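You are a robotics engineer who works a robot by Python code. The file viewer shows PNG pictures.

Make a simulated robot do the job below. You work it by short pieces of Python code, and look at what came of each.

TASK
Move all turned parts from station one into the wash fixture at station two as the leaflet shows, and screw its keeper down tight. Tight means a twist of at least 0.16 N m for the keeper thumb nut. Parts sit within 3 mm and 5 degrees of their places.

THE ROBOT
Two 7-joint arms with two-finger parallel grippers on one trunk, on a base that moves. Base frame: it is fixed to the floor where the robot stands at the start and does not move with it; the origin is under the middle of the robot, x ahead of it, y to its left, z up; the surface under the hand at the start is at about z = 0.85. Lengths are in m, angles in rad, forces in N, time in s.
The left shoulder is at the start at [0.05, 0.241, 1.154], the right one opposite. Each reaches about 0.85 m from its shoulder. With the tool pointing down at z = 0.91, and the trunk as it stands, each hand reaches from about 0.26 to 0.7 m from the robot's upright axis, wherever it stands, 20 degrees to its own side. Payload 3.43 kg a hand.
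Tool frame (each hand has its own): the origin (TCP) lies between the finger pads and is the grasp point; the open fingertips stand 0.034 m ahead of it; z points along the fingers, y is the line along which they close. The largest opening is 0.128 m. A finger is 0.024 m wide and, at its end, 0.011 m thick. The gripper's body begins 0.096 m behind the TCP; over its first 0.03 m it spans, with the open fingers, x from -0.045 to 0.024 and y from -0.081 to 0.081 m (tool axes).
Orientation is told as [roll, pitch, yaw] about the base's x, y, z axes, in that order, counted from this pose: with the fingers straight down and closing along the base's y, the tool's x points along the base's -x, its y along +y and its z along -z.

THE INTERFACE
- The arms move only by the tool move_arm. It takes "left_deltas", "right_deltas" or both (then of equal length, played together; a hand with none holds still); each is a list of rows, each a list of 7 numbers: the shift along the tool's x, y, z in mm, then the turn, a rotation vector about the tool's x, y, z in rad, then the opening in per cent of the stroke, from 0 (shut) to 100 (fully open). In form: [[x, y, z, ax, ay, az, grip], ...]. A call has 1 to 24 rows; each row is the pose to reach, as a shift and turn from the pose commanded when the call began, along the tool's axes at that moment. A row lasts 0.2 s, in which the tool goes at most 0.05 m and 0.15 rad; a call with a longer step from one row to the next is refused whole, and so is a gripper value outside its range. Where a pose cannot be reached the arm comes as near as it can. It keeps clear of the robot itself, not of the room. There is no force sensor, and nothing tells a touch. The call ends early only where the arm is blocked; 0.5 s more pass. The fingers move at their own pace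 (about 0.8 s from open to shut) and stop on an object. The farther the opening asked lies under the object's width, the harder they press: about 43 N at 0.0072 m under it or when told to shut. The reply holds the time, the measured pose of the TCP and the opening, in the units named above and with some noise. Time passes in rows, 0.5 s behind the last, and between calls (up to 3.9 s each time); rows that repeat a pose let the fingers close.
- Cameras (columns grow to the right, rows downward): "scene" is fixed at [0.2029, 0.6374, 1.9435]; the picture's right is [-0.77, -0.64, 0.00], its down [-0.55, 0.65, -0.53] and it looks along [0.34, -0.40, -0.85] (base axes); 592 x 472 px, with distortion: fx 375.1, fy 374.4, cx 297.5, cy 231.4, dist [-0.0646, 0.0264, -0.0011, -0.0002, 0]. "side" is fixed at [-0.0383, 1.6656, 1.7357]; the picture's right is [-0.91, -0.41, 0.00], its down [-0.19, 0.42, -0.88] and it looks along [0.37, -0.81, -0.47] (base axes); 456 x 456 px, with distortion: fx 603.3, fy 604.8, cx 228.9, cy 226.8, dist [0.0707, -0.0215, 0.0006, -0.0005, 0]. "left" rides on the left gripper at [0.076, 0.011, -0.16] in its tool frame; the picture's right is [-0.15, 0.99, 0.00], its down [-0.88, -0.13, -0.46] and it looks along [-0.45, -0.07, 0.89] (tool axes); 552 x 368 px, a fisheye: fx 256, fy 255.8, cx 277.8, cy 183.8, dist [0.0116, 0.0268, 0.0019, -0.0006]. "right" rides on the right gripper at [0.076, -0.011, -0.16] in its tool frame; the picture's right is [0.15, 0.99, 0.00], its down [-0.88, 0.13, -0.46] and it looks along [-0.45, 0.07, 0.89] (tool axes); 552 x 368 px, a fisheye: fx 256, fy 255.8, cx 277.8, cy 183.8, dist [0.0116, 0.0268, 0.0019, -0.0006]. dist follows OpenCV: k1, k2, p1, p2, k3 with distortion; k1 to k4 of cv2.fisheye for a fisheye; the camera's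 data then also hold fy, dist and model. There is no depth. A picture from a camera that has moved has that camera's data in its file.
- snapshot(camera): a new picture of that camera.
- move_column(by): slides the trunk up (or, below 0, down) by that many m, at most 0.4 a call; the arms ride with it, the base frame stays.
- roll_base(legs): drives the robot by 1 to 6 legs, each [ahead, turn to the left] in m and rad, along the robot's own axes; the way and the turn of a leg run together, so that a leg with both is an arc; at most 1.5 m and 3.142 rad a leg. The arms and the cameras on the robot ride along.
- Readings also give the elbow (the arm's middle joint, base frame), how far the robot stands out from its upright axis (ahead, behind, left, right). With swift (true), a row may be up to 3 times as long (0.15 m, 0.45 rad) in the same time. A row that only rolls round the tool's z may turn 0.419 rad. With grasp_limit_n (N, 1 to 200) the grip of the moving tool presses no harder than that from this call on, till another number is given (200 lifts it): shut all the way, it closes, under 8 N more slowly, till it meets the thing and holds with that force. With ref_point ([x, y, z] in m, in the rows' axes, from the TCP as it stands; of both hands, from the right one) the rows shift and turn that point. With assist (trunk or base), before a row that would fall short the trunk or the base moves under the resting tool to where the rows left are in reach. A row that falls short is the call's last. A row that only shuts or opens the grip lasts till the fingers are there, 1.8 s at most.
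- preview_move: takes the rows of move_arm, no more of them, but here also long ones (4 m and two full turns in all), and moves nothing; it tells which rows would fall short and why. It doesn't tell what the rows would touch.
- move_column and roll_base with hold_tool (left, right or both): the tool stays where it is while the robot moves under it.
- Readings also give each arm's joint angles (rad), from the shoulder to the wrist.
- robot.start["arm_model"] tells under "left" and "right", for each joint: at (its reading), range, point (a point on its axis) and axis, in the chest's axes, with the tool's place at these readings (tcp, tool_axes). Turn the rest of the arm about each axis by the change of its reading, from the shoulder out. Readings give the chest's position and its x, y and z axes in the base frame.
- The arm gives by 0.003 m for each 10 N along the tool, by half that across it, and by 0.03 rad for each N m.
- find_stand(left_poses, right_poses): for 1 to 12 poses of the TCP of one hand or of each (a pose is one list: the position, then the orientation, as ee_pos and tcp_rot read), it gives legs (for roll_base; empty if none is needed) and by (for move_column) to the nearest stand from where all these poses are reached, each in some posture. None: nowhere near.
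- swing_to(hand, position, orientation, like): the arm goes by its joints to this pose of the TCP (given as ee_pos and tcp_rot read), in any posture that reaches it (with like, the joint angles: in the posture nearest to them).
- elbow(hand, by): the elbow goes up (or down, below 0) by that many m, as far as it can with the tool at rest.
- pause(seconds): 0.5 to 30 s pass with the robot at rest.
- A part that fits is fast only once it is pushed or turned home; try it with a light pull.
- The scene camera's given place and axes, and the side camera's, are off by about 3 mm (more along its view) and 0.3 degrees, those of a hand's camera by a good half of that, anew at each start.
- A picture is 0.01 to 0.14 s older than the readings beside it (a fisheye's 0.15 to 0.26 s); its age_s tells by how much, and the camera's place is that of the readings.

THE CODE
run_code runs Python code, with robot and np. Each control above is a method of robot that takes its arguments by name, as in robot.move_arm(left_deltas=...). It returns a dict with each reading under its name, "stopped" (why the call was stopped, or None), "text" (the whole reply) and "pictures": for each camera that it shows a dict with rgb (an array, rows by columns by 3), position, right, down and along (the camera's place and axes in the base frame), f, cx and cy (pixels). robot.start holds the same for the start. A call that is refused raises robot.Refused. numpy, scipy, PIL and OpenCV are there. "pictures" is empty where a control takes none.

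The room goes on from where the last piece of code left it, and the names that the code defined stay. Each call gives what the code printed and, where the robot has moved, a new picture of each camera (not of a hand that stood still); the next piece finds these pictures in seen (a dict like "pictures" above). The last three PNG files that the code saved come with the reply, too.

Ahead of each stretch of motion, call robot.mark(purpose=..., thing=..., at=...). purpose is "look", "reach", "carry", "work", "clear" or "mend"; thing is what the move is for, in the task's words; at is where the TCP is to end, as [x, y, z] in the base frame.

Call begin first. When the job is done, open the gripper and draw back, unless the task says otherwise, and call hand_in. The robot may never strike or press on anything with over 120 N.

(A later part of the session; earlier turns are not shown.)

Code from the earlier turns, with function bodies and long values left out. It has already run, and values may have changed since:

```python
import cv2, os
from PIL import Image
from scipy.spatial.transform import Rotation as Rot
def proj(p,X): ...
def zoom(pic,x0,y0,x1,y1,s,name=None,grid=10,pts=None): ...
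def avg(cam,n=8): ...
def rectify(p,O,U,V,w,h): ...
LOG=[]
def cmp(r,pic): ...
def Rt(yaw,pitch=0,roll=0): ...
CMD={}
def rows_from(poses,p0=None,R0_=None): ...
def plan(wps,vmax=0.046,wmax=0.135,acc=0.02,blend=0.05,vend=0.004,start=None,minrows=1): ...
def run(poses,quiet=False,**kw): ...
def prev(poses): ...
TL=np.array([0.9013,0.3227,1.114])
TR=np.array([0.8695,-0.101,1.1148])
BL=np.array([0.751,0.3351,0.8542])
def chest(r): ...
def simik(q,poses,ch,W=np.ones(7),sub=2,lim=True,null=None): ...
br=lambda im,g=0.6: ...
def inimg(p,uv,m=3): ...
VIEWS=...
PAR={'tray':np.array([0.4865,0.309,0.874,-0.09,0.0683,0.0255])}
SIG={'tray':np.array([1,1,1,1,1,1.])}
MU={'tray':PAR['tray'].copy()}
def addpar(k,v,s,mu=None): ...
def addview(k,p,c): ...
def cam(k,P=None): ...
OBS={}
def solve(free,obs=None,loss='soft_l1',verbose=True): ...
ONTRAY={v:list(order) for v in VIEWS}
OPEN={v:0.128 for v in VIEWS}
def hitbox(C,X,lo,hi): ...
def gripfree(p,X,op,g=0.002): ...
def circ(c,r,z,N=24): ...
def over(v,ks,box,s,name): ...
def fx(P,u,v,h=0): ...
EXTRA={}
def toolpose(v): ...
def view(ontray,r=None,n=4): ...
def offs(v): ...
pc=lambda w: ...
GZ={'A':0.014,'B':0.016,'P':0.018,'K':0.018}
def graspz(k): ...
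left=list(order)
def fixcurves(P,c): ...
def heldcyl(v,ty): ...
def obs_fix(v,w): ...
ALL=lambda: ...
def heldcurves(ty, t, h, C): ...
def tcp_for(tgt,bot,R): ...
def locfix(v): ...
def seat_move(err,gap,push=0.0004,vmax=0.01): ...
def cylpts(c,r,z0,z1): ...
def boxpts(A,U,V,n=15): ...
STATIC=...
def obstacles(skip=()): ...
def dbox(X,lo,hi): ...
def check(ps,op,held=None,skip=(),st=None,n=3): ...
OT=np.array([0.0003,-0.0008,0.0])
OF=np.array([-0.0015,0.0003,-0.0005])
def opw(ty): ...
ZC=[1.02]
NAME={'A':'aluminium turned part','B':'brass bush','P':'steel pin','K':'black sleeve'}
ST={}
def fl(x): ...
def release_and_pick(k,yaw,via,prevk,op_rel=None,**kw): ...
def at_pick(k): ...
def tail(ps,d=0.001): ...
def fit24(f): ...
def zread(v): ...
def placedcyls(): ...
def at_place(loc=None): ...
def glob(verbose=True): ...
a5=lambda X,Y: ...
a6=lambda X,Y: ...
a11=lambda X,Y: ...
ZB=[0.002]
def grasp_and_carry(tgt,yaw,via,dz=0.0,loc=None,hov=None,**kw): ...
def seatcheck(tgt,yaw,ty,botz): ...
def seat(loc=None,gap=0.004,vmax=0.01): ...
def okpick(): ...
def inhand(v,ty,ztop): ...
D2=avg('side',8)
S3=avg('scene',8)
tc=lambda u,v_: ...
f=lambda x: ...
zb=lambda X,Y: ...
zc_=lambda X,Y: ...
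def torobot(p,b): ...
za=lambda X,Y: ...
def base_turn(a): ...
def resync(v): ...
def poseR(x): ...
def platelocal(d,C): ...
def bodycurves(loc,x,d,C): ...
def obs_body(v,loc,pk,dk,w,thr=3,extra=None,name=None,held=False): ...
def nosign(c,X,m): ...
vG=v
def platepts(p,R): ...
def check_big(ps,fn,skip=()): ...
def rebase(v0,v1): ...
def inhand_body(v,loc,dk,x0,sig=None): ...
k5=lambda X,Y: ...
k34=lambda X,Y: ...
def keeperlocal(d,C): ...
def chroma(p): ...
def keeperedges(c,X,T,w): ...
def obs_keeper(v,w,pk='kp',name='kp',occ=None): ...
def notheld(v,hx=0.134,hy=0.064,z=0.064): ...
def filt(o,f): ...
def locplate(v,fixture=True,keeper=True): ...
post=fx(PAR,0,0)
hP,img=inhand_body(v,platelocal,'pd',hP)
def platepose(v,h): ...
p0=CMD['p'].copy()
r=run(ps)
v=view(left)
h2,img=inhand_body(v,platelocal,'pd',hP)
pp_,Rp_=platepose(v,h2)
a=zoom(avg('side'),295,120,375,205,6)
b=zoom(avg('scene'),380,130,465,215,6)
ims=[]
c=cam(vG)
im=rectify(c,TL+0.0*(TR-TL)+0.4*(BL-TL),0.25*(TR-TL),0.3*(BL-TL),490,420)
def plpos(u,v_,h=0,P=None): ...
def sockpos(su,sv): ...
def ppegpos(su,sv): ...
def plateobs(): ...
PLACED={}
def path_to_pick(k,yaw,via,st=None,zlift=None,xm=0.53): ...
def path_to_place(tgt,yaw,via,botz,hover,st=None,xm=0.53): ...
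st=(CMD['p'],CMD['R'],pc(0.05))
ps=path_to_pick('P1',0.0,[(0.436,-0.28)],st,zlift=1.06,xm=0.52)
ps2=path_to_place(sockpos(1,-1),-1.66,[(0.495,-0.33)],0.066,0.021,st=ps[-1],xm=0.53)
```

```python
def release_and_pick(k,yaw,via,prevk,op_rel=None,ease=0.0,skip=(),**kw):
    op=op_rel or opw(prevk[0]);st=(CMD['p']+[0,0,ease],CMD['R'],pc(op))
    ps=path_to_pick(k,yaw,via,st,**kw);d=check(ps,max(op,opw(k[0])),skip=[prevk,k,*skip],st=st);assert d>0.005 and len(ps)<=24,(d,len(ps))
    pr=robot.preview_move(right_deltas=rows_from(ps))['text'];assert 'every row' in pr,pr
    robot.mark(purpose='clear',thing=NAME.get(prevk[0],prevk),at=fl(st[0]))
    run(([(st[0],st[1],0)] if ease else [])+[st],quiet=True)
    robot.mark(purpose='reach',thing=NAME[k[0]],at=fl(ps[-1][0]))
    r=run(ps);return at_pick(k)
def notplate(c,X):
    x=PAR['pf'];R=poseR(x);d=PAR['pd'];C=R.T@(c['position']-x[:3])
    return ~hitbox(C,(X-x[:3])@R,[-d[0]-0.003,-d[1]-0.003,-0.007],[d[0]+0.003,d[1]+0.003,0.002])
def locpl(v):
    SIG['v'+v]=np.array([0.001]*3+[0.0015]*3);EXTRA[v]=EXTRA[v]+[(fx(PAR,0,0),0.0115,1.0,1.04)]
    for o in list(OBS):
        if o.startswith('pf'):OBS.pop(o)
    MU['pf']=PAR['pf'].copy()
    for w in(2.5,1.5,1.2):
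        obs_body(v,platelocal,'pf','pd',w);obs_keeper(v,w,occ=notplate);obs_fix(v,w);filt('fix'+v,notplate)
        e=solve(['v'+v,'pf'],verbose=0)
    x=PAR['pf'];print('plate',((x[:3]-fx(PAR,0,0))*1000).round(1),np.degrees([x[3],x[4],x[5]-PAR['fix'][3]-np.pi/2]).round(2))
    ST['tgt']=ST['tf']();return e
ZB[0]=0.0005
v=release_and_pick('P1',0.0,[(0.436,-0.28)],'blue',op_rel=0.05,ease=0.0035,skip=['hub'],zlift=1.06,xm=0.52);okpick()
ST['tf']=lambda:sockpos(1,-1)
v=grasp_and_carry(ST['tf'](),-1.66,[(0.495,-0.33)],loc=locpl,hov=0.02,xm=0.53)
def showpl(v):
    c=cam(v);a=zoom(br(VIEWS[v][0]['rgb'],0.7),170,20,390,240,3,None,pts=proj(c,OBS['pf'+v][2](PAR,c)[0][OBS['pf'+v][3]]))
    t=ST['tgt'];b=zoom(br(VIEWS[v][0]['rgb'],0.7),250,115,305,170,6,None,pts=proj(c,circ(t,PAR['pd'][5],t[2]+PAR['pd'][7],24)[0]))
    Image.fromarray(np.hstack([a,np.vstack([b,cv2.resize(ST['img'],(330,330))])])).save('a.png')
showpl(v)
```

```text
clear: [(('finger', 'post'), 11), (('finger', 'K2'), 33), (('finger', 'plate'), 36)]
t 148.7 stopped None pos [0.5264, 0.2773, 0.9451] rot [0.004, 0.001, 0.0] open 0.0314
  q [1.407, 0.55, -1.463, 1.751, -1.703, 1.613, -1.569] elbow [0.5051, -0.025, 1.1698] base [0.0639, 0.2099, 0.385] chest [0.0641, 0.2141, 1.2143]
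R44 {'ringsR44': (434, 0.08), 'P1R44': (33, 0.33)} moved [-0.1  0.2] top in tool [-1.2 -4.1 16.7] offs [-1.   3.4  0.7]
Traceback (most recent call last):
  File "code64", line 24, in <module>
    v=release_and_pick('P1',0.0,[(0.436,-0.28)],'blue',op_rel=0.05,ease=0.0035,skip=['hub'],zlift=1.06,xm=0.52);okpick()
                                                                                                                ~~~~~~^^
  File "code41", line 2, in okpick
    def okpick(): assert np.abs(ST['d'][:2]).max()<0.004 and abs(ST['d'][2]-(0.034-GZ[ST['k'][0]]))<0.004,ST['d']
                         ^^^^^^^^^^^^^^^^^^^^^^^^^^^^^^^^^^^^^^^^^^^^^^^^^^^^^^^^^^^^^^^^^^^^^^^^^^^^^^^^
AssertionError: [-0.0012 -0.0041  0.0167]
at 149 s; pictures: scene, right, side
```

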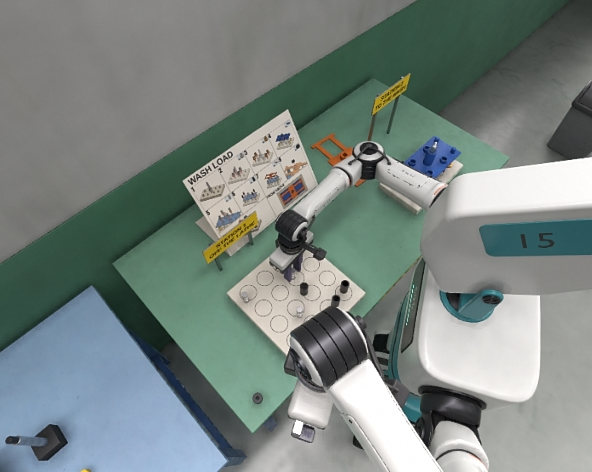

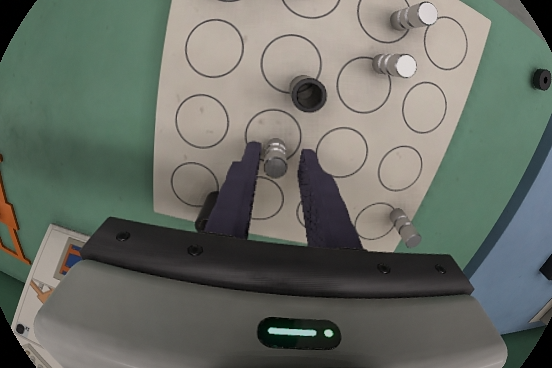

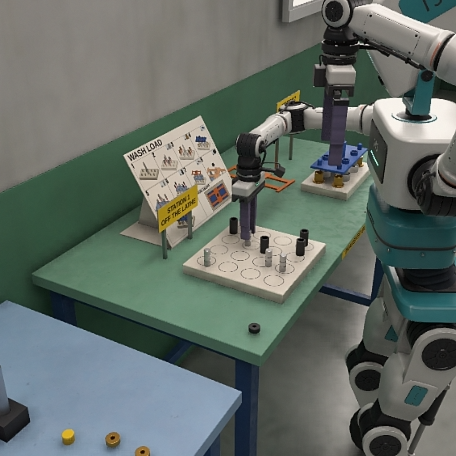

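```python
def opw(ty): return 2*PAR['t'+ty][0]+0.02
def okpick(): assert np.abs(ST['d'][:2]).max()<0.0055 and abs(ST['d'][2]-(0.034-GZ[ST['k'][0]]))<0.004,ST['d']
ST['tf']=lambda:sockpos(1,-1)
v=grasp_and_carry(ST['tf'](),-1.66,[(0.495,-0.33)],loc=locpl,hov=0.02,xm=0.53)
def showpl(v,r=None,h=None):
    c=cam(v);a=zoom(br(VIEWS[v][0]['rgb'],0.7),170,20,390,240,3,None,pts=proj(c,OBS['pf'+v][2](PAR,c)[0][OBS['pf'+v][3]]))
    t=ST['tgt'];b=zoom(br(VIEWS[v][0]['rgb'],0.7),250,115,305,170,6,None,pts=proj(c,circ(t,r or PAR['pd'][5],t[2]+(PAR['pd'][7] if h is None else h),24)[0]))
    Image.fromarray(np.hstack([a,np.vstack([b,cv2.resize(ST['img'],(330,330))])])).save('a.png')
showpl(v)
```

```text
clear: [(('finger', 'hub'), 21), (('part', 'plate'), 22), (('finger', 'post'), 24)]
closed at 0.0169 z 0.9457 0.9462501236330643
t 154.4 stopped None pos [0.4625, -0.3965, 1.0306] rot [0.002, 0.0, -1.659] open 0.0167
  q [1.244, 2.119, -1.316, 1.436, -1.398, 1.569, -1.761] elbow [0.1801, -0.2964, 1.2652] base [0.0639, 0.21, 0.385] chest [0.0657, 0.2133, 1.2133]
plate [ 0.9  0.3 64.4] [-0.05  0.09 -0.07]
in hand [-1.  -0.  16.2 -6.6 16.3] bottom [-0.2  0.3 66.4] {'heldR45': (39, 0.17)}
R45 {'pfR45': (228, 0.29), 'kpR45': (158, 0.1), 'fixR45': (17, 0.18)} bottom - target [-0.6  0.9 22.4] tilt [0.006 0.019] offs [-1.8  0.8  0.8] z view-read -0.3
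at 154 s; pictures: scene, right, side, a.png
```

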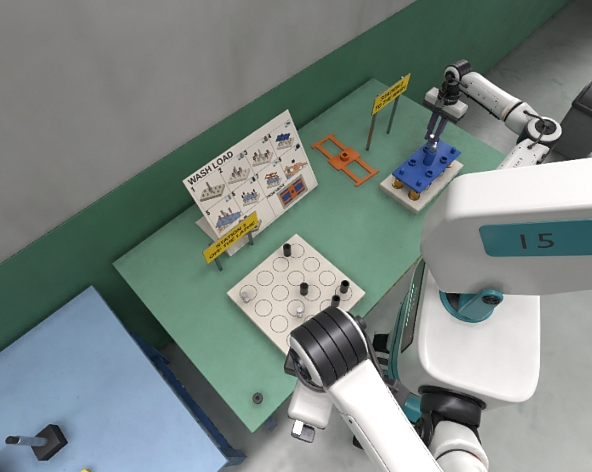

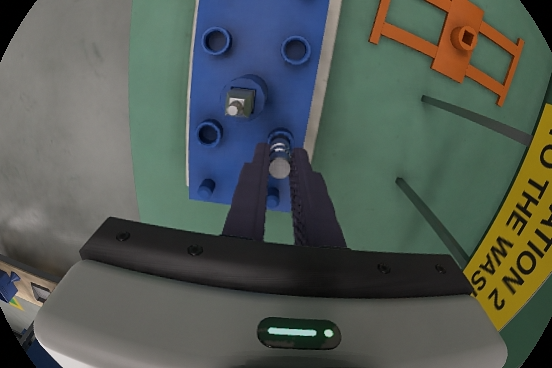

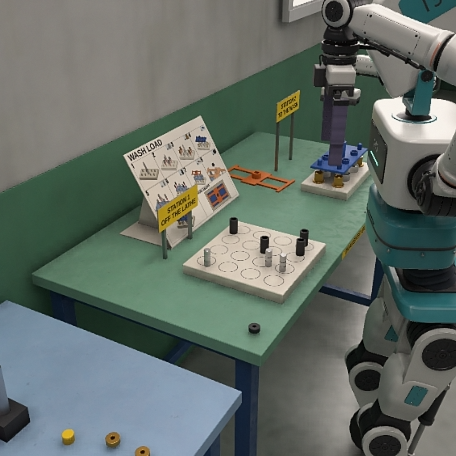

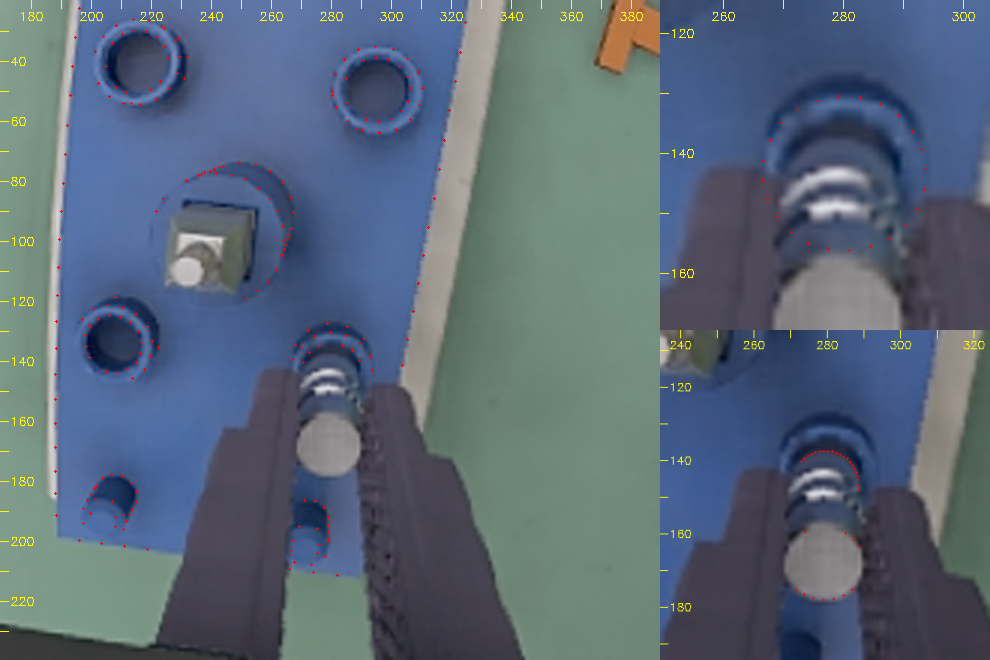

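```python
ST['err'][1]-=0.0003
ZB[0]=0.0
def seat(loc=None,gap=0.004,vmax=0.01,zo=0.0002):
    e=ST['err'].copy();e[2]+= zo-offs(ST['v'])[0][2]
    ps=seat_move(e,gap,push=-ZB[0],vmax=vmax);ps=tail(ps);r=run(ps,quiet=True);assert not r['stopped']
    zt=ST['bot'][2]-PAR['t'+ST['k'][0]][2];ST['zt']=zt;v=at_place(loc);e=ST['err']
    print('read z - cmd z',round((zread(v)-CMD['p'][2])*1000,1))
    assert np.linalg.norm(e[:2])<0.0025 and abs(e[2]-ZB[0])<0.003,e
    PLACED[ST['k']]=(ST['tgt'][:2].copy(),ST['tgt'][2]);return v
v=seat(locpl,gap=0.003,vmax=0.007);showpl(v)
```

```text
plate [ 0.9 -0.  64.1] [-0.07  0.14  0.08]
in hand [ -1.    0.   16.2  -8.8 -10.2] bottom [-1.5  0.5 66.4] {'heldR46': (36, 0.16)}
R46 {'pfR46': (200, 0.26), 'kpR46': (148, 0.12), 'fixR46': (16, 0.22)} bottom - target [ 0.9 -0.6  1.1] tilt [ 0.006 -0.008] offs [-0.8  1.1  1. ] z view-read -0.2
read z - cmd z 1.2
at 156 s; pictures: scene, right, side, a.png
```

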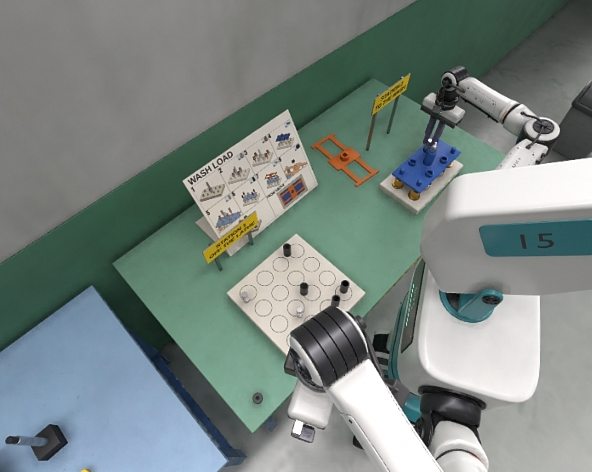

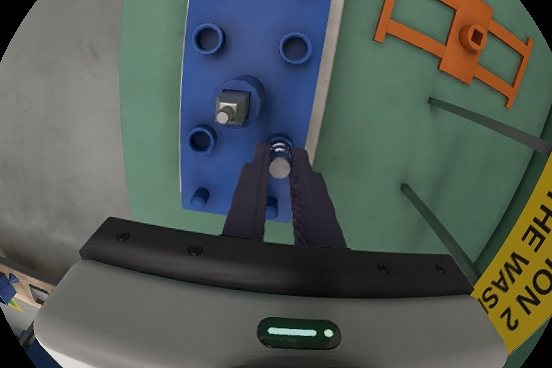

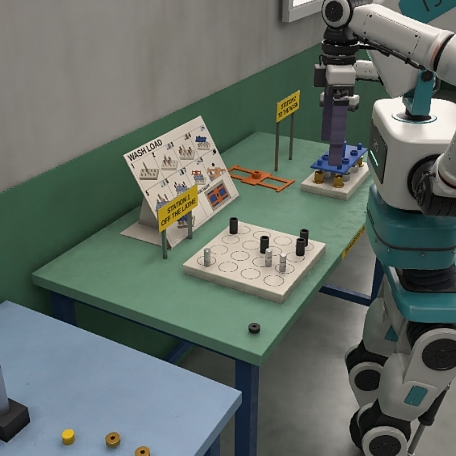

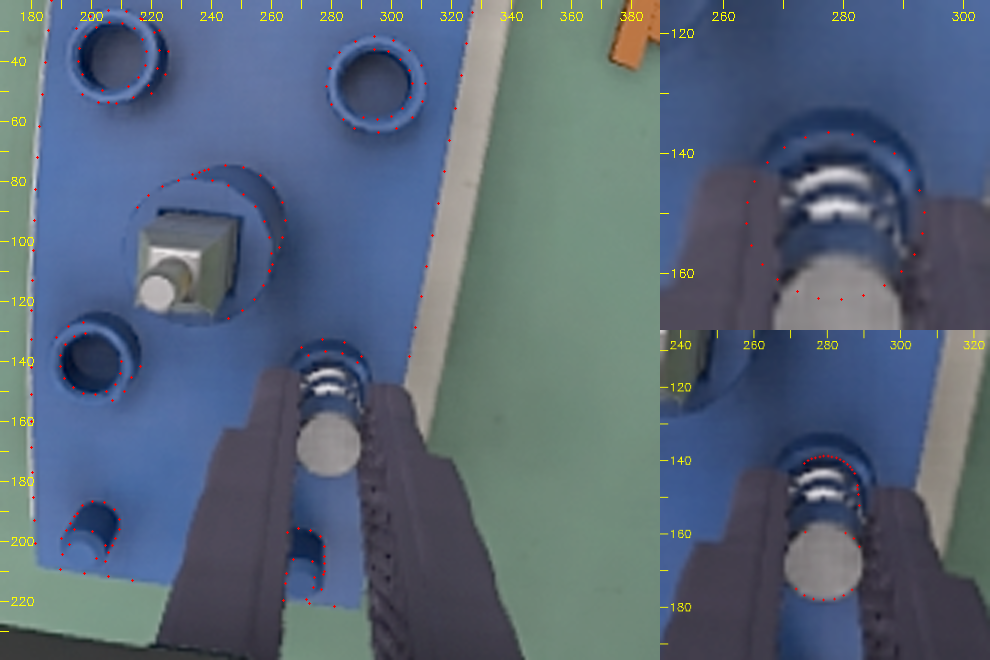

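```python
v=release_and_pick('P4',-0.1,[(0.495,-0.33)],'P1',op_rel=0.032,xm=0.5);okpick()
ST['tf']=lambda:sockpos(-1,-1)
v=grasp_and_carry(ST['tf'](),-1.66,[(0.395,-0.26),(0.372,-0.35)],loc=locpl,hov=0.02,xm=0.48);showpl(v)
```

```text
clear: [(('finger', 'hub'), 18), (('finger', 'post'), 19), (('finger', 'P3'), 27)]
t 161.6 stopped None pos [0.3866, 0.3647, 0.9464] rot [0.001, -0.003, -0.1] open 0.036
  q [1.435, 0.194, -1.545, 1.838, -1.705, 1.606, -1.018] elbow [0.4992, 0.0875, 1.1739] base [0.0639, 0.2099, 0.385] chest [0.0669, 0.2137, 1.2158]
R47 {'ringsR47': (188, 0.07), 'P4R47': (26, 0.46)} moved [-0.4 -0.7] top in tool [-3.8 -3.  17. ] offs [-3.6  1.9  1. ]
clear: [(('finger', 'hub'), 20), (('finger', 'P3'), 21), (('part', 'plate'), 21)]
closed at 0.0169 z 0.9471 0.9468989181343225
t 167.8 stopped None pos [0.3892, -0.3915, 1.029] rot [0.002, 0.004, -1.66] open 0.0169
  q [1.449, 2.33, -1.408, 1.639, -1.478, 1.637, -1.777] elbow [0.1084, -0.2872, 1.2435] base [0.0639, 0.21, 0.385] chest [0.067, 0.2137, 1.216]
plate [ 0.7  0.1 64. ] [0.02 0.05 0.08]
in hand [ 1.5 -0.1 17.   2.7  5.6] bottom [ 1.8 -0.3 67.2] {'heldR48': (43, 0.16)}
R48 {'pfR48': (200, 0.21), 'kpR48': (159, 0.08), 'fixR48': (16, 0.15)} bottom - target [-1.3  2.3 20.2] tilt [0.001 0.009] offs [-3.   0.7 -0.5] z view-read -0.1
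at 168 s; pictures: scene, right, side, a.png
```

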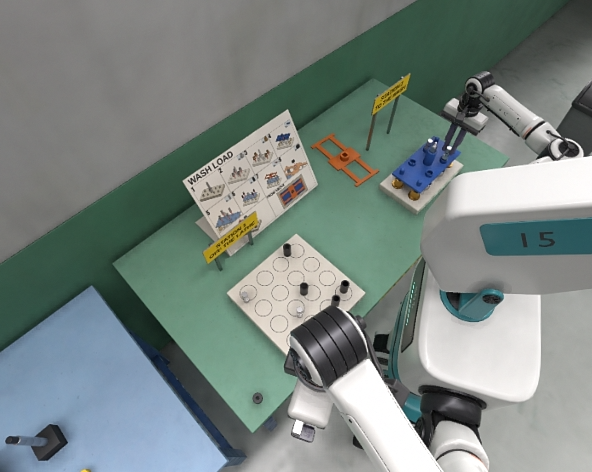

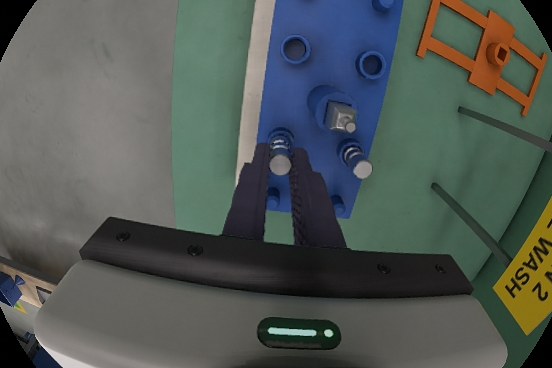

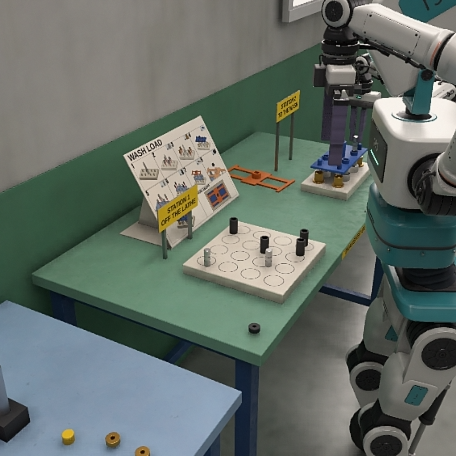

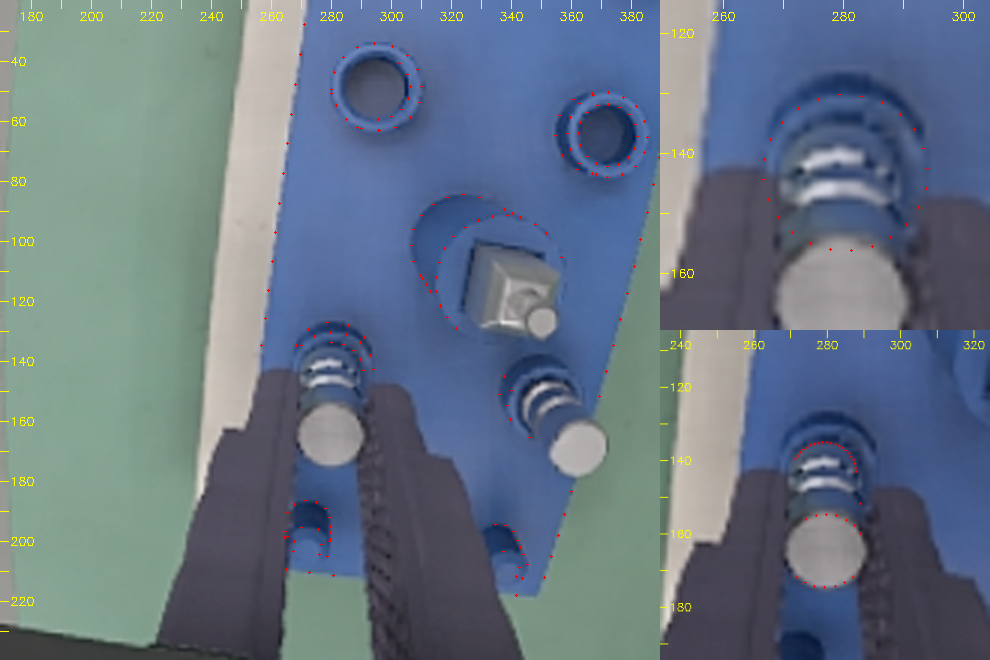

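```python
OT=np.array([-0.0018,0.002,0.0005]);OF=np.array([-0.002,0.0008,0.0])
v=seat(locpl,gap=0.003,vmax=0.006)
v=release_and_pick('P3',0.2,[(0.372,-0.35),(0.39,-0.26)],'P4',op_rel=0.032,xm=0.49);okpick()
ST['tf']=lambda:sockpos(-1,1)
v=grasp_and_carry(ST['tf'](),-1.4,[],loc=locpl,hov=0.02,xm=0.49);showpl(v)
```

```text
plate [ 0.4  0.1 63.7] [0.03 0.   0.26]
in hand [ 1.4 -0.  17.2 -1.2 -6.8] bottom [ 1.1  0.  67.4] {'heldR49': (39, 0.24)}
R49 {'pfR49': (191, 0.22), 'kpR49': (140, 0.1), 'fixR49': (17, 0.18)} bottom - target [ 0.8 -0.5  2.1] tilt [ 0.002 -0.004] offs [-2.5  0.9  2.2] z view-read 1.2
read z - cmd z 1.0
clear: [(('finger', 'hub'), 20), (('finger', 'post'), 20), (('finger', 'K2'), 27)]
t 174.6 stopped None pos [0.4343, 0.3513, 0.9465] rot [0.001, -0.002, 0.202] open 0.0357
  q [1.431, 0.281, -1.522, 1.778, -1.702, 1.606, -1.468] elbow [0.504, 0.0598, 1.1762] base [0.0639, 0.2099, 0.385] chest [0.0669, 0.2138, 1.2154]
R50 {'ringsR50': (366, 0.08), 'P3R50': (31, 0.31)} moved [-0.1 -0.4] top in tool [ 0.4  2.  18. ] offs [-1.1 -0.3  2.5]
clear: [(('part', 'plate'), 21), (('finger', 'hub'), 23), (('finger', 'post'), 28)]
closed at 0.0169 z 0.9467 0.9460426323793337
t 180.4 stopped None pos [0.3987, -0.3009, 1.0296] rot [0.002, 0.002, -1.401] open 0.0169
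  q [1.433, 2.365, -1.379, 1.965, -1.442, 1.618, -1.745] elbow [0.0956, -0.2821, 1.2509] base [0.0639, 0.2099, 0.385] chest [0.0669, 0.2137, 1.2163]
plate [ 0.5  0.6 64.9] [ 0.12 -0.22  0.14]
in hand [-0.8 -0.  17.4  2.9 15.4] bottom [-0.  -0.2 67.6] {'heldR51': (37, 0.19)}
R51 {'pfR51': (147, 0.23), 'kpR51': (191, 0.1), 'fixR51': (48, 0.12)} bottom - target [ 0.7  0.3 17.9] tilt [-0.002  0.018] offs [-1.2  1.4 -1.3] z view-read -1.4
at 180 s; pictures: scene, right, side, a.png
```

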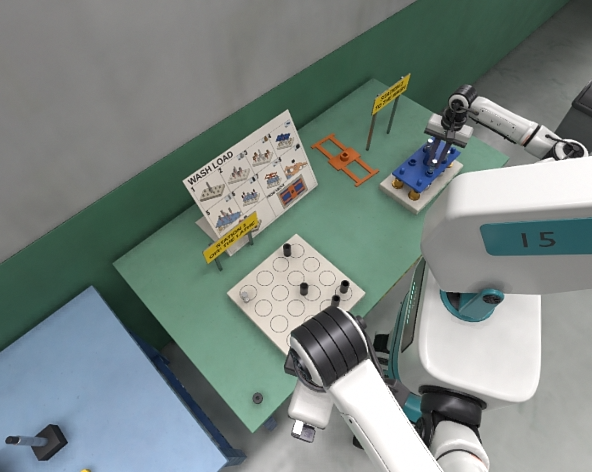

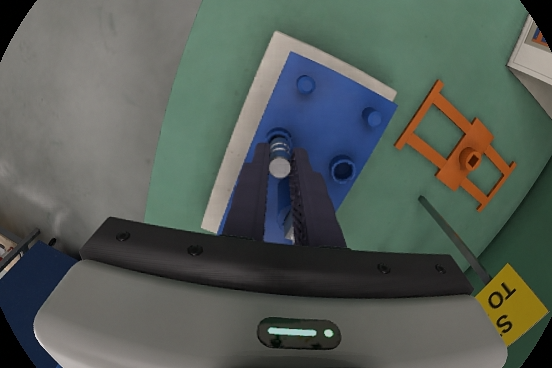

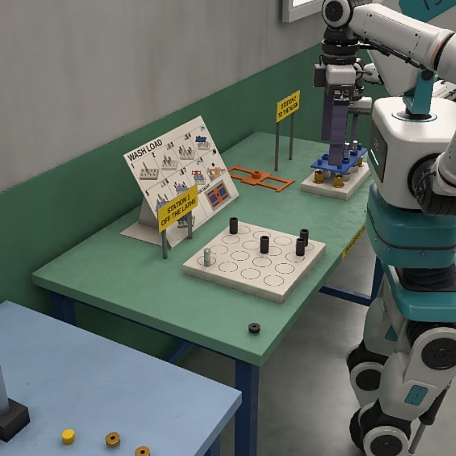

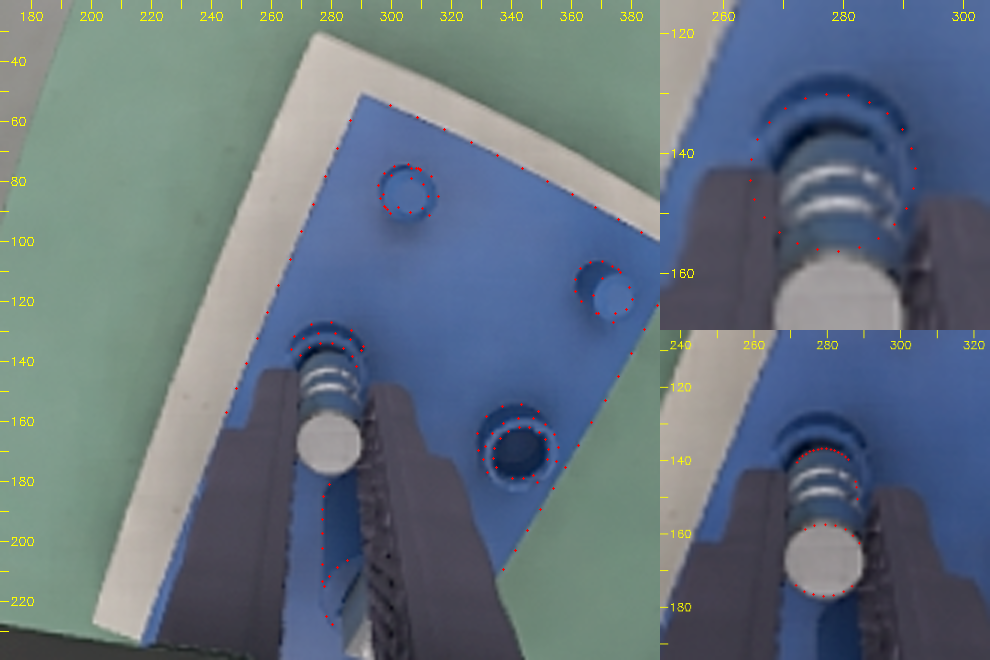

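```python
v=seat(locpl,gap=0.003,vmax=0.007)
v=release_and_pick('P2',0.5,[],'P3',op_rel=0.032,xm=0.5,zlift=1.07);okpick()
ST['tf']=lambda:sockpos(1,1)
v=grasp_and_carry(ST['tf'](),-1.66,[],loc=locpl,hov=0.021,xm=0.53);showpl(v)
```

```text
plate [ 0.5  0.9 65.4] [ 0.2  -0.43  0.04]
in hand [ -0.9   0.1  17.4  -8.  -10.8] bottom [-1.4  0.5 67.6] {'heldR52': (40, 0.14)}
R52 {'pfR52': (146, 0.22), 'kpR52': (191, 0.09), 'fixR52': (47, 0.07)} bottom - target [ 0.7 -1.2 -0.5] tilt [ 0.013 -0.006] offs [-1.3  1.8  0.4] z view-read 0.2
read z - cmd z 0.2
clear: [(('finger', 'hub'), 22), (('finger', 'post'), 28), (('finger', 'plate'), 39)]
t 187.1 stopped None pos [0.5851, 0.4202, 0.9479] rot [-0.003, -0.001, 0.501] open 0.0358
  q [1.468, 0.023, -1.473, 0.941, -1.714, 1.588, -2.346] elbow [0.484, 0.1362, 1.1801] base [0.0639, 0.2099, 0.385] chest [0.0658, 0.2149, 1.2105]
R53 {'ringsR53': (266, 0.08), 'P2R53': (29, 0.24)} moved [0.4 0.5] top in tool [-1.   1.2 17.6] offs [-1.8  1.   2.1]
clear: [(('finger', 'hub'), 21), (('part', 'plate'), 24), (('finger', 'post'), 27)]
closed at 0.017 z 0.9468 0.9470310338210357
t 193.5 stopped None pos [0.472, -0.3079, 1.0342] rot [0.0, -0.003, -1.66] open 0.0169
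  q [1.269, 2.142, -1.264, 1.756, -1.405, 1.59, -1.457] elbow [0.1688, -0.2956, 1.2636] base [0.0639, 0.2099, 0.385] chest [0.0658, 0.2149, 1.2101]
plate [ 1.   0.9 64.9] [ 0.18 -0.39  0.09]
in hand [-0.5 -0.1 17.2  1.2 14.7] bottom [ 0.2 -0.1 67.4] {'heldR54': (42, 0.19)}
R54 {'pfR54': (155, 0.23), 'kpR54': (192, 0.1), 'fixR54': (36, 0.14)} bottom - target [ 0.9 -0.7 23.2] tilt [-0.002  0.013] offs [-0.5  0.1  1.3] z view-read -0.8
at 194 s; pictures: scene, right, side, a.png
```

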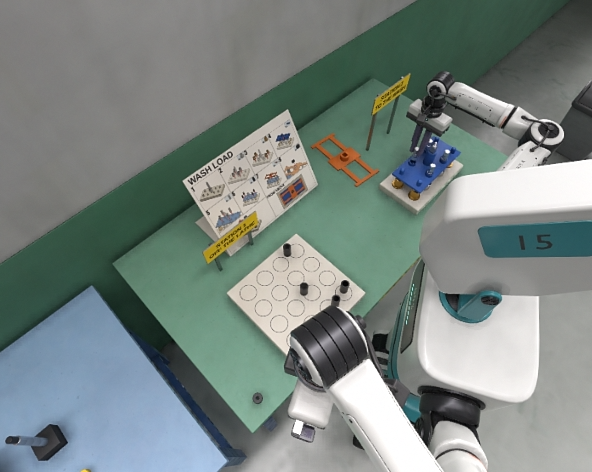

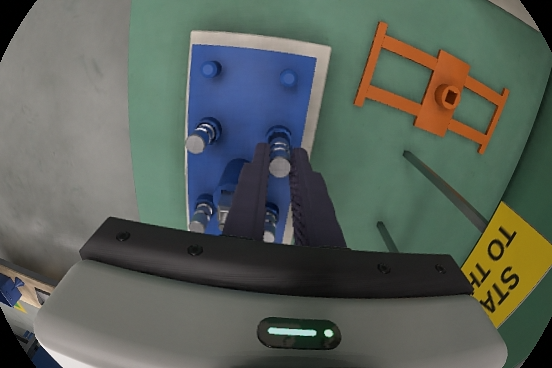

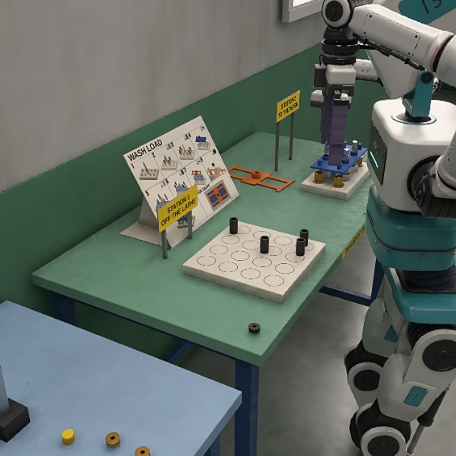

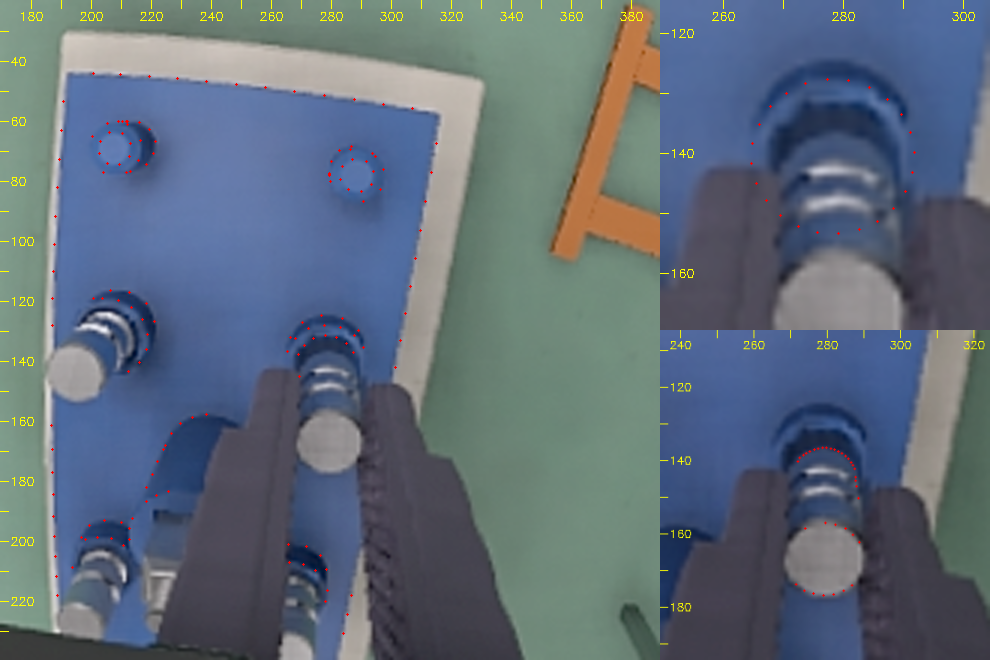

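```python
v=seat(locpl,gap=0.003,vmax=0.007)
v=release_and_pick('K1',0.0,[],'P2',op_rel=0.032,xm=0.54,zlift=1.07);okpick()
ST['tf']=lambda:ppegpos(1,-1)
v=grasp_and_carry(ST['tf'](),-1.66,[(0.51,-0.35)],loc=locpl,hov=0.03,xm=0.55);showpl(v,0.008,0)
```

```text
plate [ 1.   0.9 64.8] [ 0.09 -0.3   0.31]
in hand [ -0.6  -0.   17.4  -4.9 -11.7] bottom [-1.2  0.2 67.6] {'heldR55': (40, 0.17)}
R55 {'pfR55': (136, 0.2), 'kpR55': (192, 0.09), 'fixR55': (36, 0.11)} bottom - target [ 0.2 -0.8  1.1] tilt [ 0.001 -0.015] offs [-0.6  0.9  1.4] z view-read -0.0
read z - cmd z 1.4
clear: [(('finger', 'hub'), 17), (('finger', 'post'), 23), (('finger', 'P3'), 31)]
t 199.8 stopped None pos [0.5945, 0.2223, 0.9425] rot [0.001, -0.002, 0.001] open 0.0448
  q [1.351, 0.675, -1.375, 1.632, -1.744, 1.634, -1.824] elbow [0.5011, -0.0625, 1.1634] base [0.0639, 0.21, 0.385] chest [0.0659, 0.2146, 1.2143]
R56 {'ringsR56': (396, 0.07), 'K1R56': (52, 0.16)} moved [-0.1 -0. ] top in tool [-0.  -0.3 17.5] offs [-2.   2.3  2. ]
clear: [(('part', 'P1'), 29), (('part', 'plate'), 31), (('part', 'P2'), 36)]
closed at 0.0242 z 0.9426 0.9432432386270388
t 205.5 stopped None pos [0.458, -0.4576, 1.0348] rot [0.0, 0.004, -1.659] open 0.0001
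  q [1.286, 2.03, -1.299, 1.133, -1.461, 1.639, -1.974] elbow [0.203, -0.3003, 1.2468] base [0.0639, 0.21, 0.385] chest [0.0642, 0.2148, 1.2089]
plate [ 0.9  0.1 64.7] [-0.06 -0.18  0.23]
in hand [ 1.3  0.5 17.5 -4.9  0.4] bottom [ 1.3  0.8 62.8] {'heldR57': (12, 0.35)}
R57 {'pfR57': (108, 0.18), 'kpR57': (59, 0.07), 'fixR57': (18, 0.13)} bottom - target [ 2.2  4.4 29.7] tilt [0.005 0.004] offs [-0.9  2.9 -0.1] z view-read 0.1
at 206 s; pictures: scene, right, side, a.png
```

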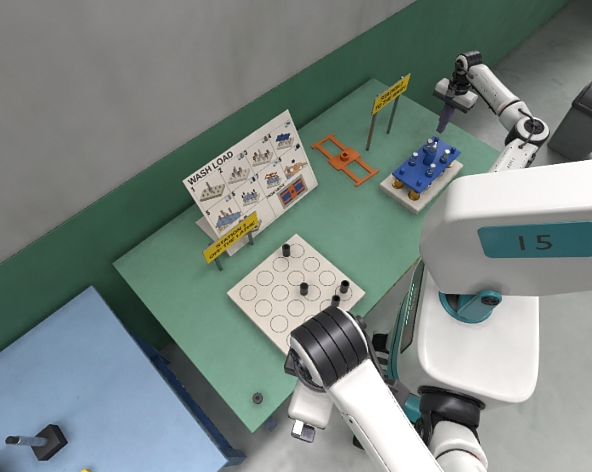

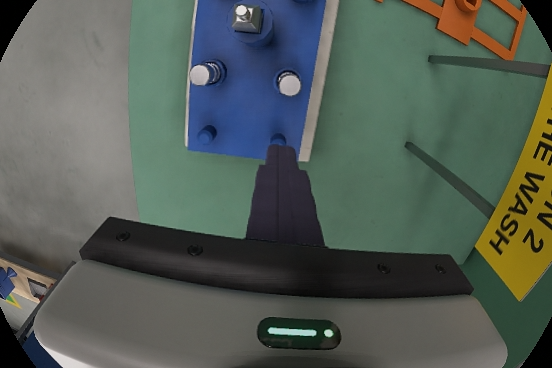

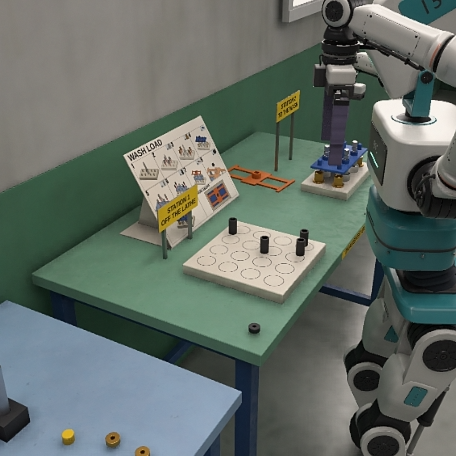

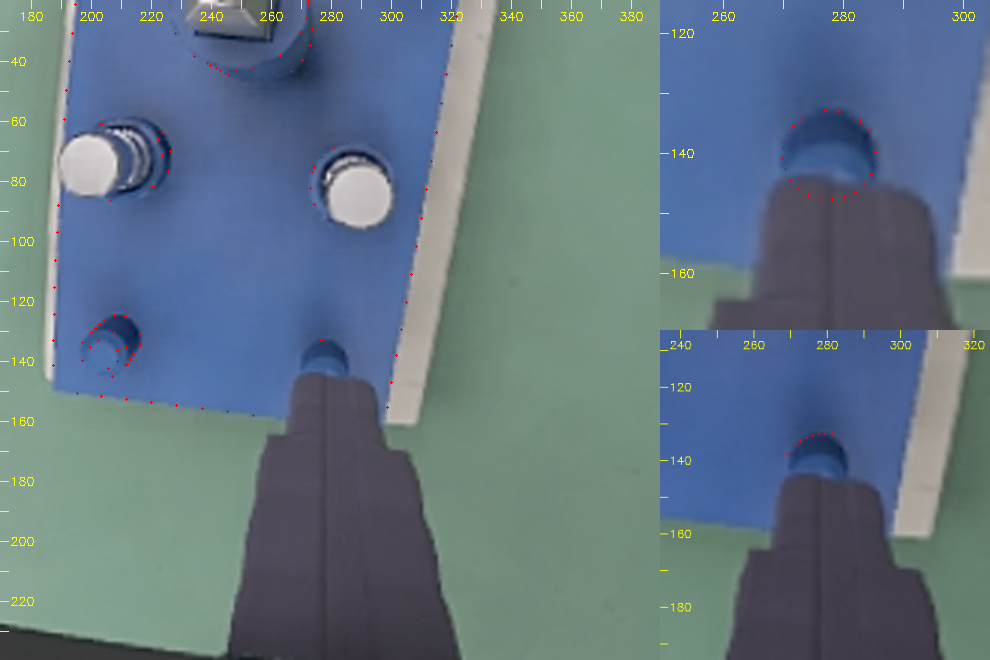

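```python
left.append('K1')
S4=avg('scene',12);D4=avg('side',12);addview('S4',S4,'scene');addview('D4',D4,'side')
a=np.hstack([zoom(S3,270,230,305,270,10,grid=5),zoom(S4,270,230,305,270,10,grid=5)]);b=np.hstack([zoom(D2,215,205,250,245,10,grid=5),zoom(D4,215,205,250,245,10,grid=5)])
Image.fromarray(np.vstack([a,b])).save('a.png')
over('R56',['K1'],(230,110,330,200),7,'b.png')
for r in LOG[-3:]:print(r['text'].split('\n')[0],r['right_ee_pos'],r['right_opening'],[l for l in r['text'].split('\n') if not any(l.startswith(s) for s in('time','left_','right_','trunk','robot x','stands','chest'))])
```

```text
time_s: 199.8 [0.5945, 0.2223, 0.9425] 0.0448 ["right joints allow a turn about the tool's z of: [4.887, -1.047]"]
time_s: 201.1 [0.5957, 0.2205, 0.9426] 0.0242 ["right joints allow a turn about the tool's z of: [4.887, -1.047]"]
time_s: 205.5 [0.458, -0.4576, 1.0348] 0.0001 ["right joints allow a turn about the tool's z of: [5.061, -1.047]"]
at 206 s; pictures: a.png, b.png
```

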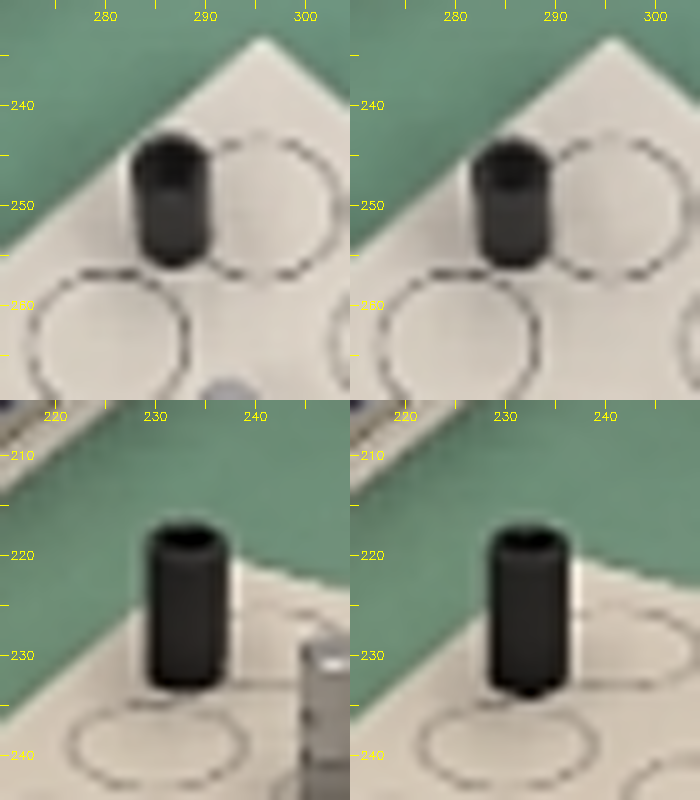

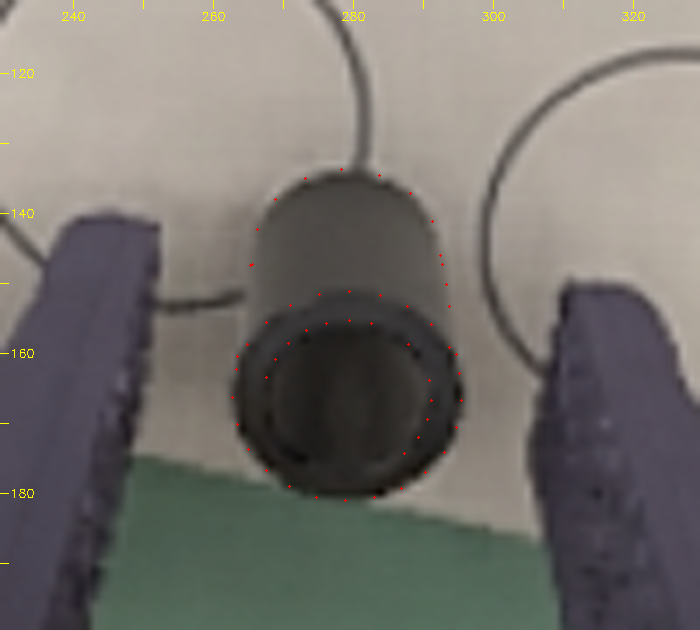

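```python
for o in list(OBS):
    if o.startswith('K1'):OBS.pop(o)
for vv in ONTRAY: ONTRAY[vv]=[k for k in ONTRAY[vv] if k!='K1']
PAR['K1']=PAR['K1']+[0.0025,0.002];MU['K1']=PAR['K1'].copy()
GZ['K']=0.029;OT=np.array([-0.0012,0.001,0.0005])
st=(CMD['p'],CMD['R'],pc(opw('K')));CMD['g']=st[2]
ps=path_to_pick('K1',0.0,[(0.51,-0.37)],st,xm=0.55,zlift=1.07);check(ps,opw('K'),skip=['K1'],st=st);pr=prev(ps)['text'];assert 'every row' in pr
robot.mark(purpose='mend',thing='black sleeve',at=fl(ps[-1][0]))
r=run(ps);v=at_pick('K1');over(v,['K1'],(230,110,330,210),5,'a.png');
```

```text
clear: [(('finger', 'post'), 38), (('finger', 'P1'), 47), (('finger', 'P2'), 49)]
21 rows; every row is in reach
t 209.9 stopped None pos [0.5997, 0.2226, 0.9295] rot [0.004, 0.0, -0.004] open 0.0443
  q [1.339, 0.668, -1.395, 1.604, -1.751, 1.604, -1.841] elbow [0.5004, -0.0621, 1.1563] base [0.0639, 0.2099, 0.385] chest [0.0661, 0.2141, 1.2136]
R58 {'ringsR58': (381, 0.07), 'K1R58': (56, 0.24)} moved [-1.2  0.6] top in tool [2.9 2.6 6.5] offs [ 0.5 -1.   2. ]
at 210 s; pictures: scene, right, side, a.png
```

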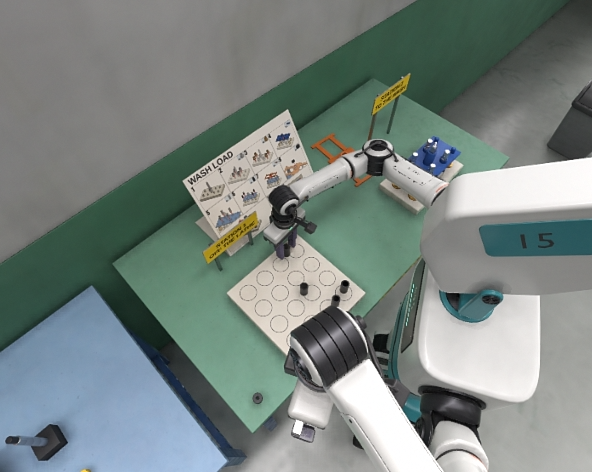

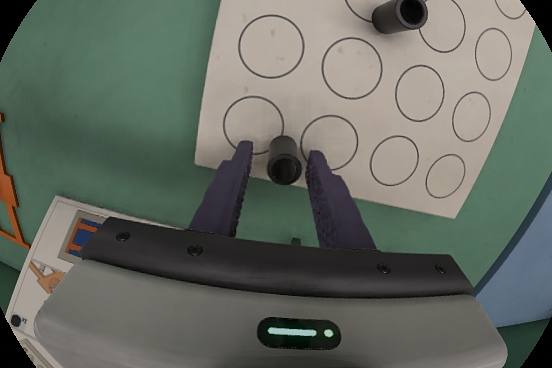

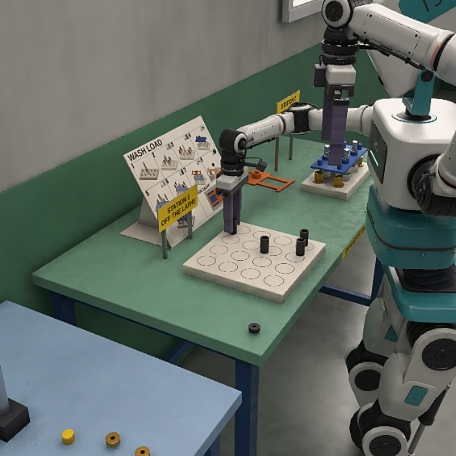

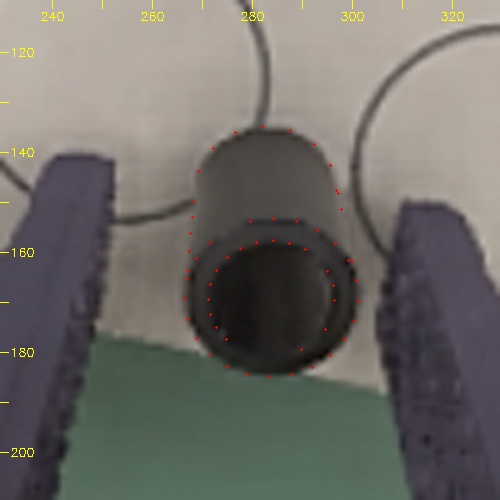

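```python
p1=CMD['p']+[-0.002,0.0018,0]
r=run([(p1,CMD['R'],CMD['g']),(p1,CMD['R'],0)],grasp_limit_n=200);vq=view(left);b0=inhand(vq,'K',0.005)
r=run([(p1+[0,0,z],CMD['R'],0) for z in(0.002,0.007,0.014,0.021,0.025)]);v=view(left);b1=inhand(v,'K',0.005)
Image.fromarray(np.hstack([b0[2],b1[2]])).save('a.png')
```

```text
t 211.0 stopped None pos [0.5975, 0.225, 0.9311] rot [0.004, -0.002, -0.006] open 0.024
  q [1.34, 0.665, -1.395, 1.609, -1.752, 1.606, -1.829] elbow [0.5011, -0.0617, 1.1591] base [0.0639, 0.21, 0.385] chest [0.066, 0.2141, 1.2136]
in hand [ 0.1 -0.2  4.8  0.5  0.9] bottom [ 0.2 -0.2 50. ] {'heldR59': (55, 0.12)}
t 212.3 stopped None pos [0.596, 0.2254, 0.9557] rot [0.004, -0.002, -0.006] open 0.024
  q [1.381, 0.665, -1.372, 1.621, -1.717, 1.655, -1.82] elbow [0.5026, -0.0576, 1.1668] base [0.0639, 0.21, 0.385] chest [0.066, 0.2141, 1.2135]
in hand [ 0.2 -0.3  4.8  0.8 -0.7] bottom [ 0.1 -0.4 50.1] {'heldR60': (50, 0.18)}
at 212 s; pictures: scene, right, side, a.png
```

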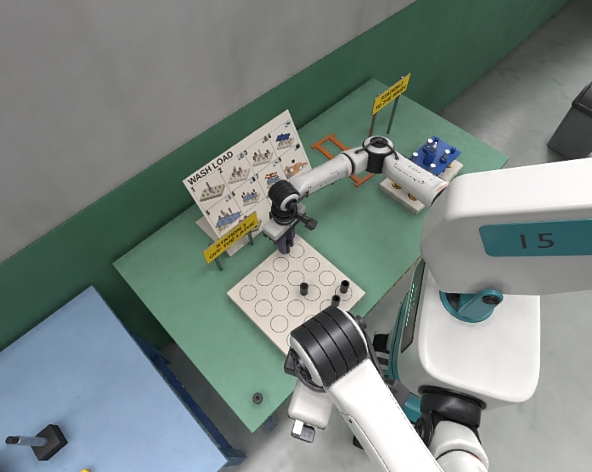

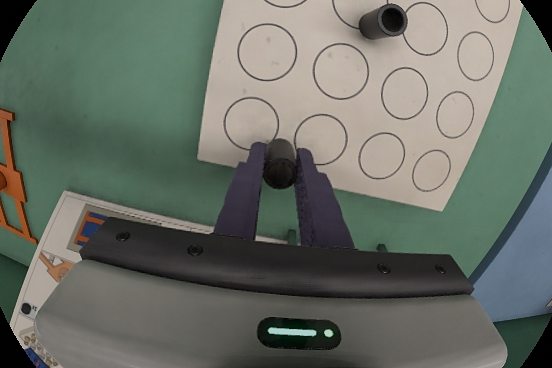

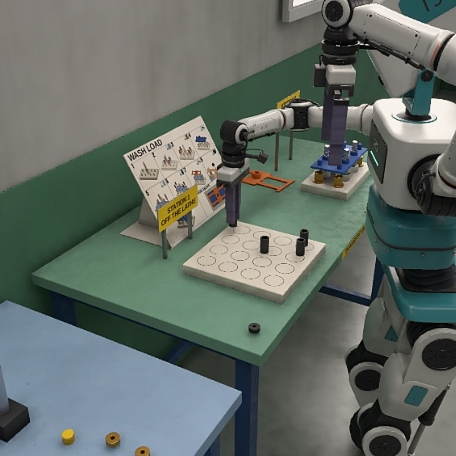

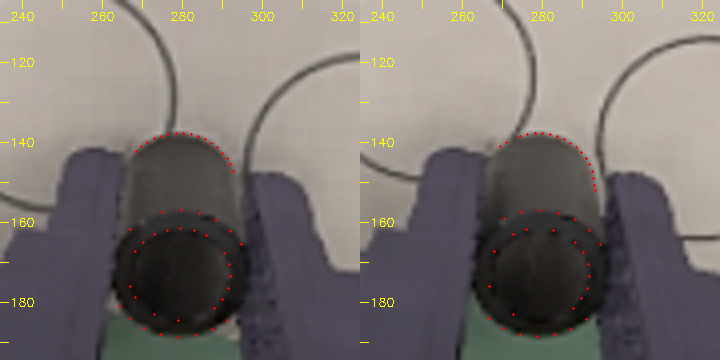

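```python
left.remove('K1');tg=ST['tf']();ST.update(k='K1',zt=0.005,tgt=tg)
ps=path_to_place(tg,-1.66,[(0.51,-0.35)],0.0503,0.03,xm=0.55);check(ps,0.024,'K');pr=prev(ps)['text'];assert 'every row' in pr
robot.mark(purpose='carry',thing='black sleeve',at=fl(tg+[0,0,0.05]))
r=run(ps);assert r['right_opening']>0.02
v=at_place(locpl);showpl(v,0.008,0)
```

```text
clear: [(('part', 'plate'), 30), (('part', 'P1'), 39), (('finger', 'post'), 43)]
22 rows; every row is in reach
t 217.2 stopped None pos [0.4596, -0.4581, 1.0232] rot [0.0, 0.004, -1.659] open 0.024
  q [1.302, 2.026, -1.337, 1.134, -1.459, 1.611, -1.976] elbow [0.2041, -0.2988, 1.2454] base [0.0639, 0.2099, 0.385] chest [0.0652, 0.214, 1.2087]
plate [ 0.7 -0.3 64.7] [-0.14 -0.08  0.22]
in hand [-0.5 -0.1  5.3  4.8 13.6] bottom [ 0.1 -0.3 50.6] {'heldR61': (61, 0.14)}
R61 {'pfR61': (108, 0.18), 'kpR61': (46, 0.07), 'fixR61': (15, 0.16)} bottom - target [ 1.5  1.6 30.4] tilt [-0.002  0.017] offs [-0.5  1.7  1. ] z view-read -0.2
at 217 s; pictures: scene, right, side, a.png
```

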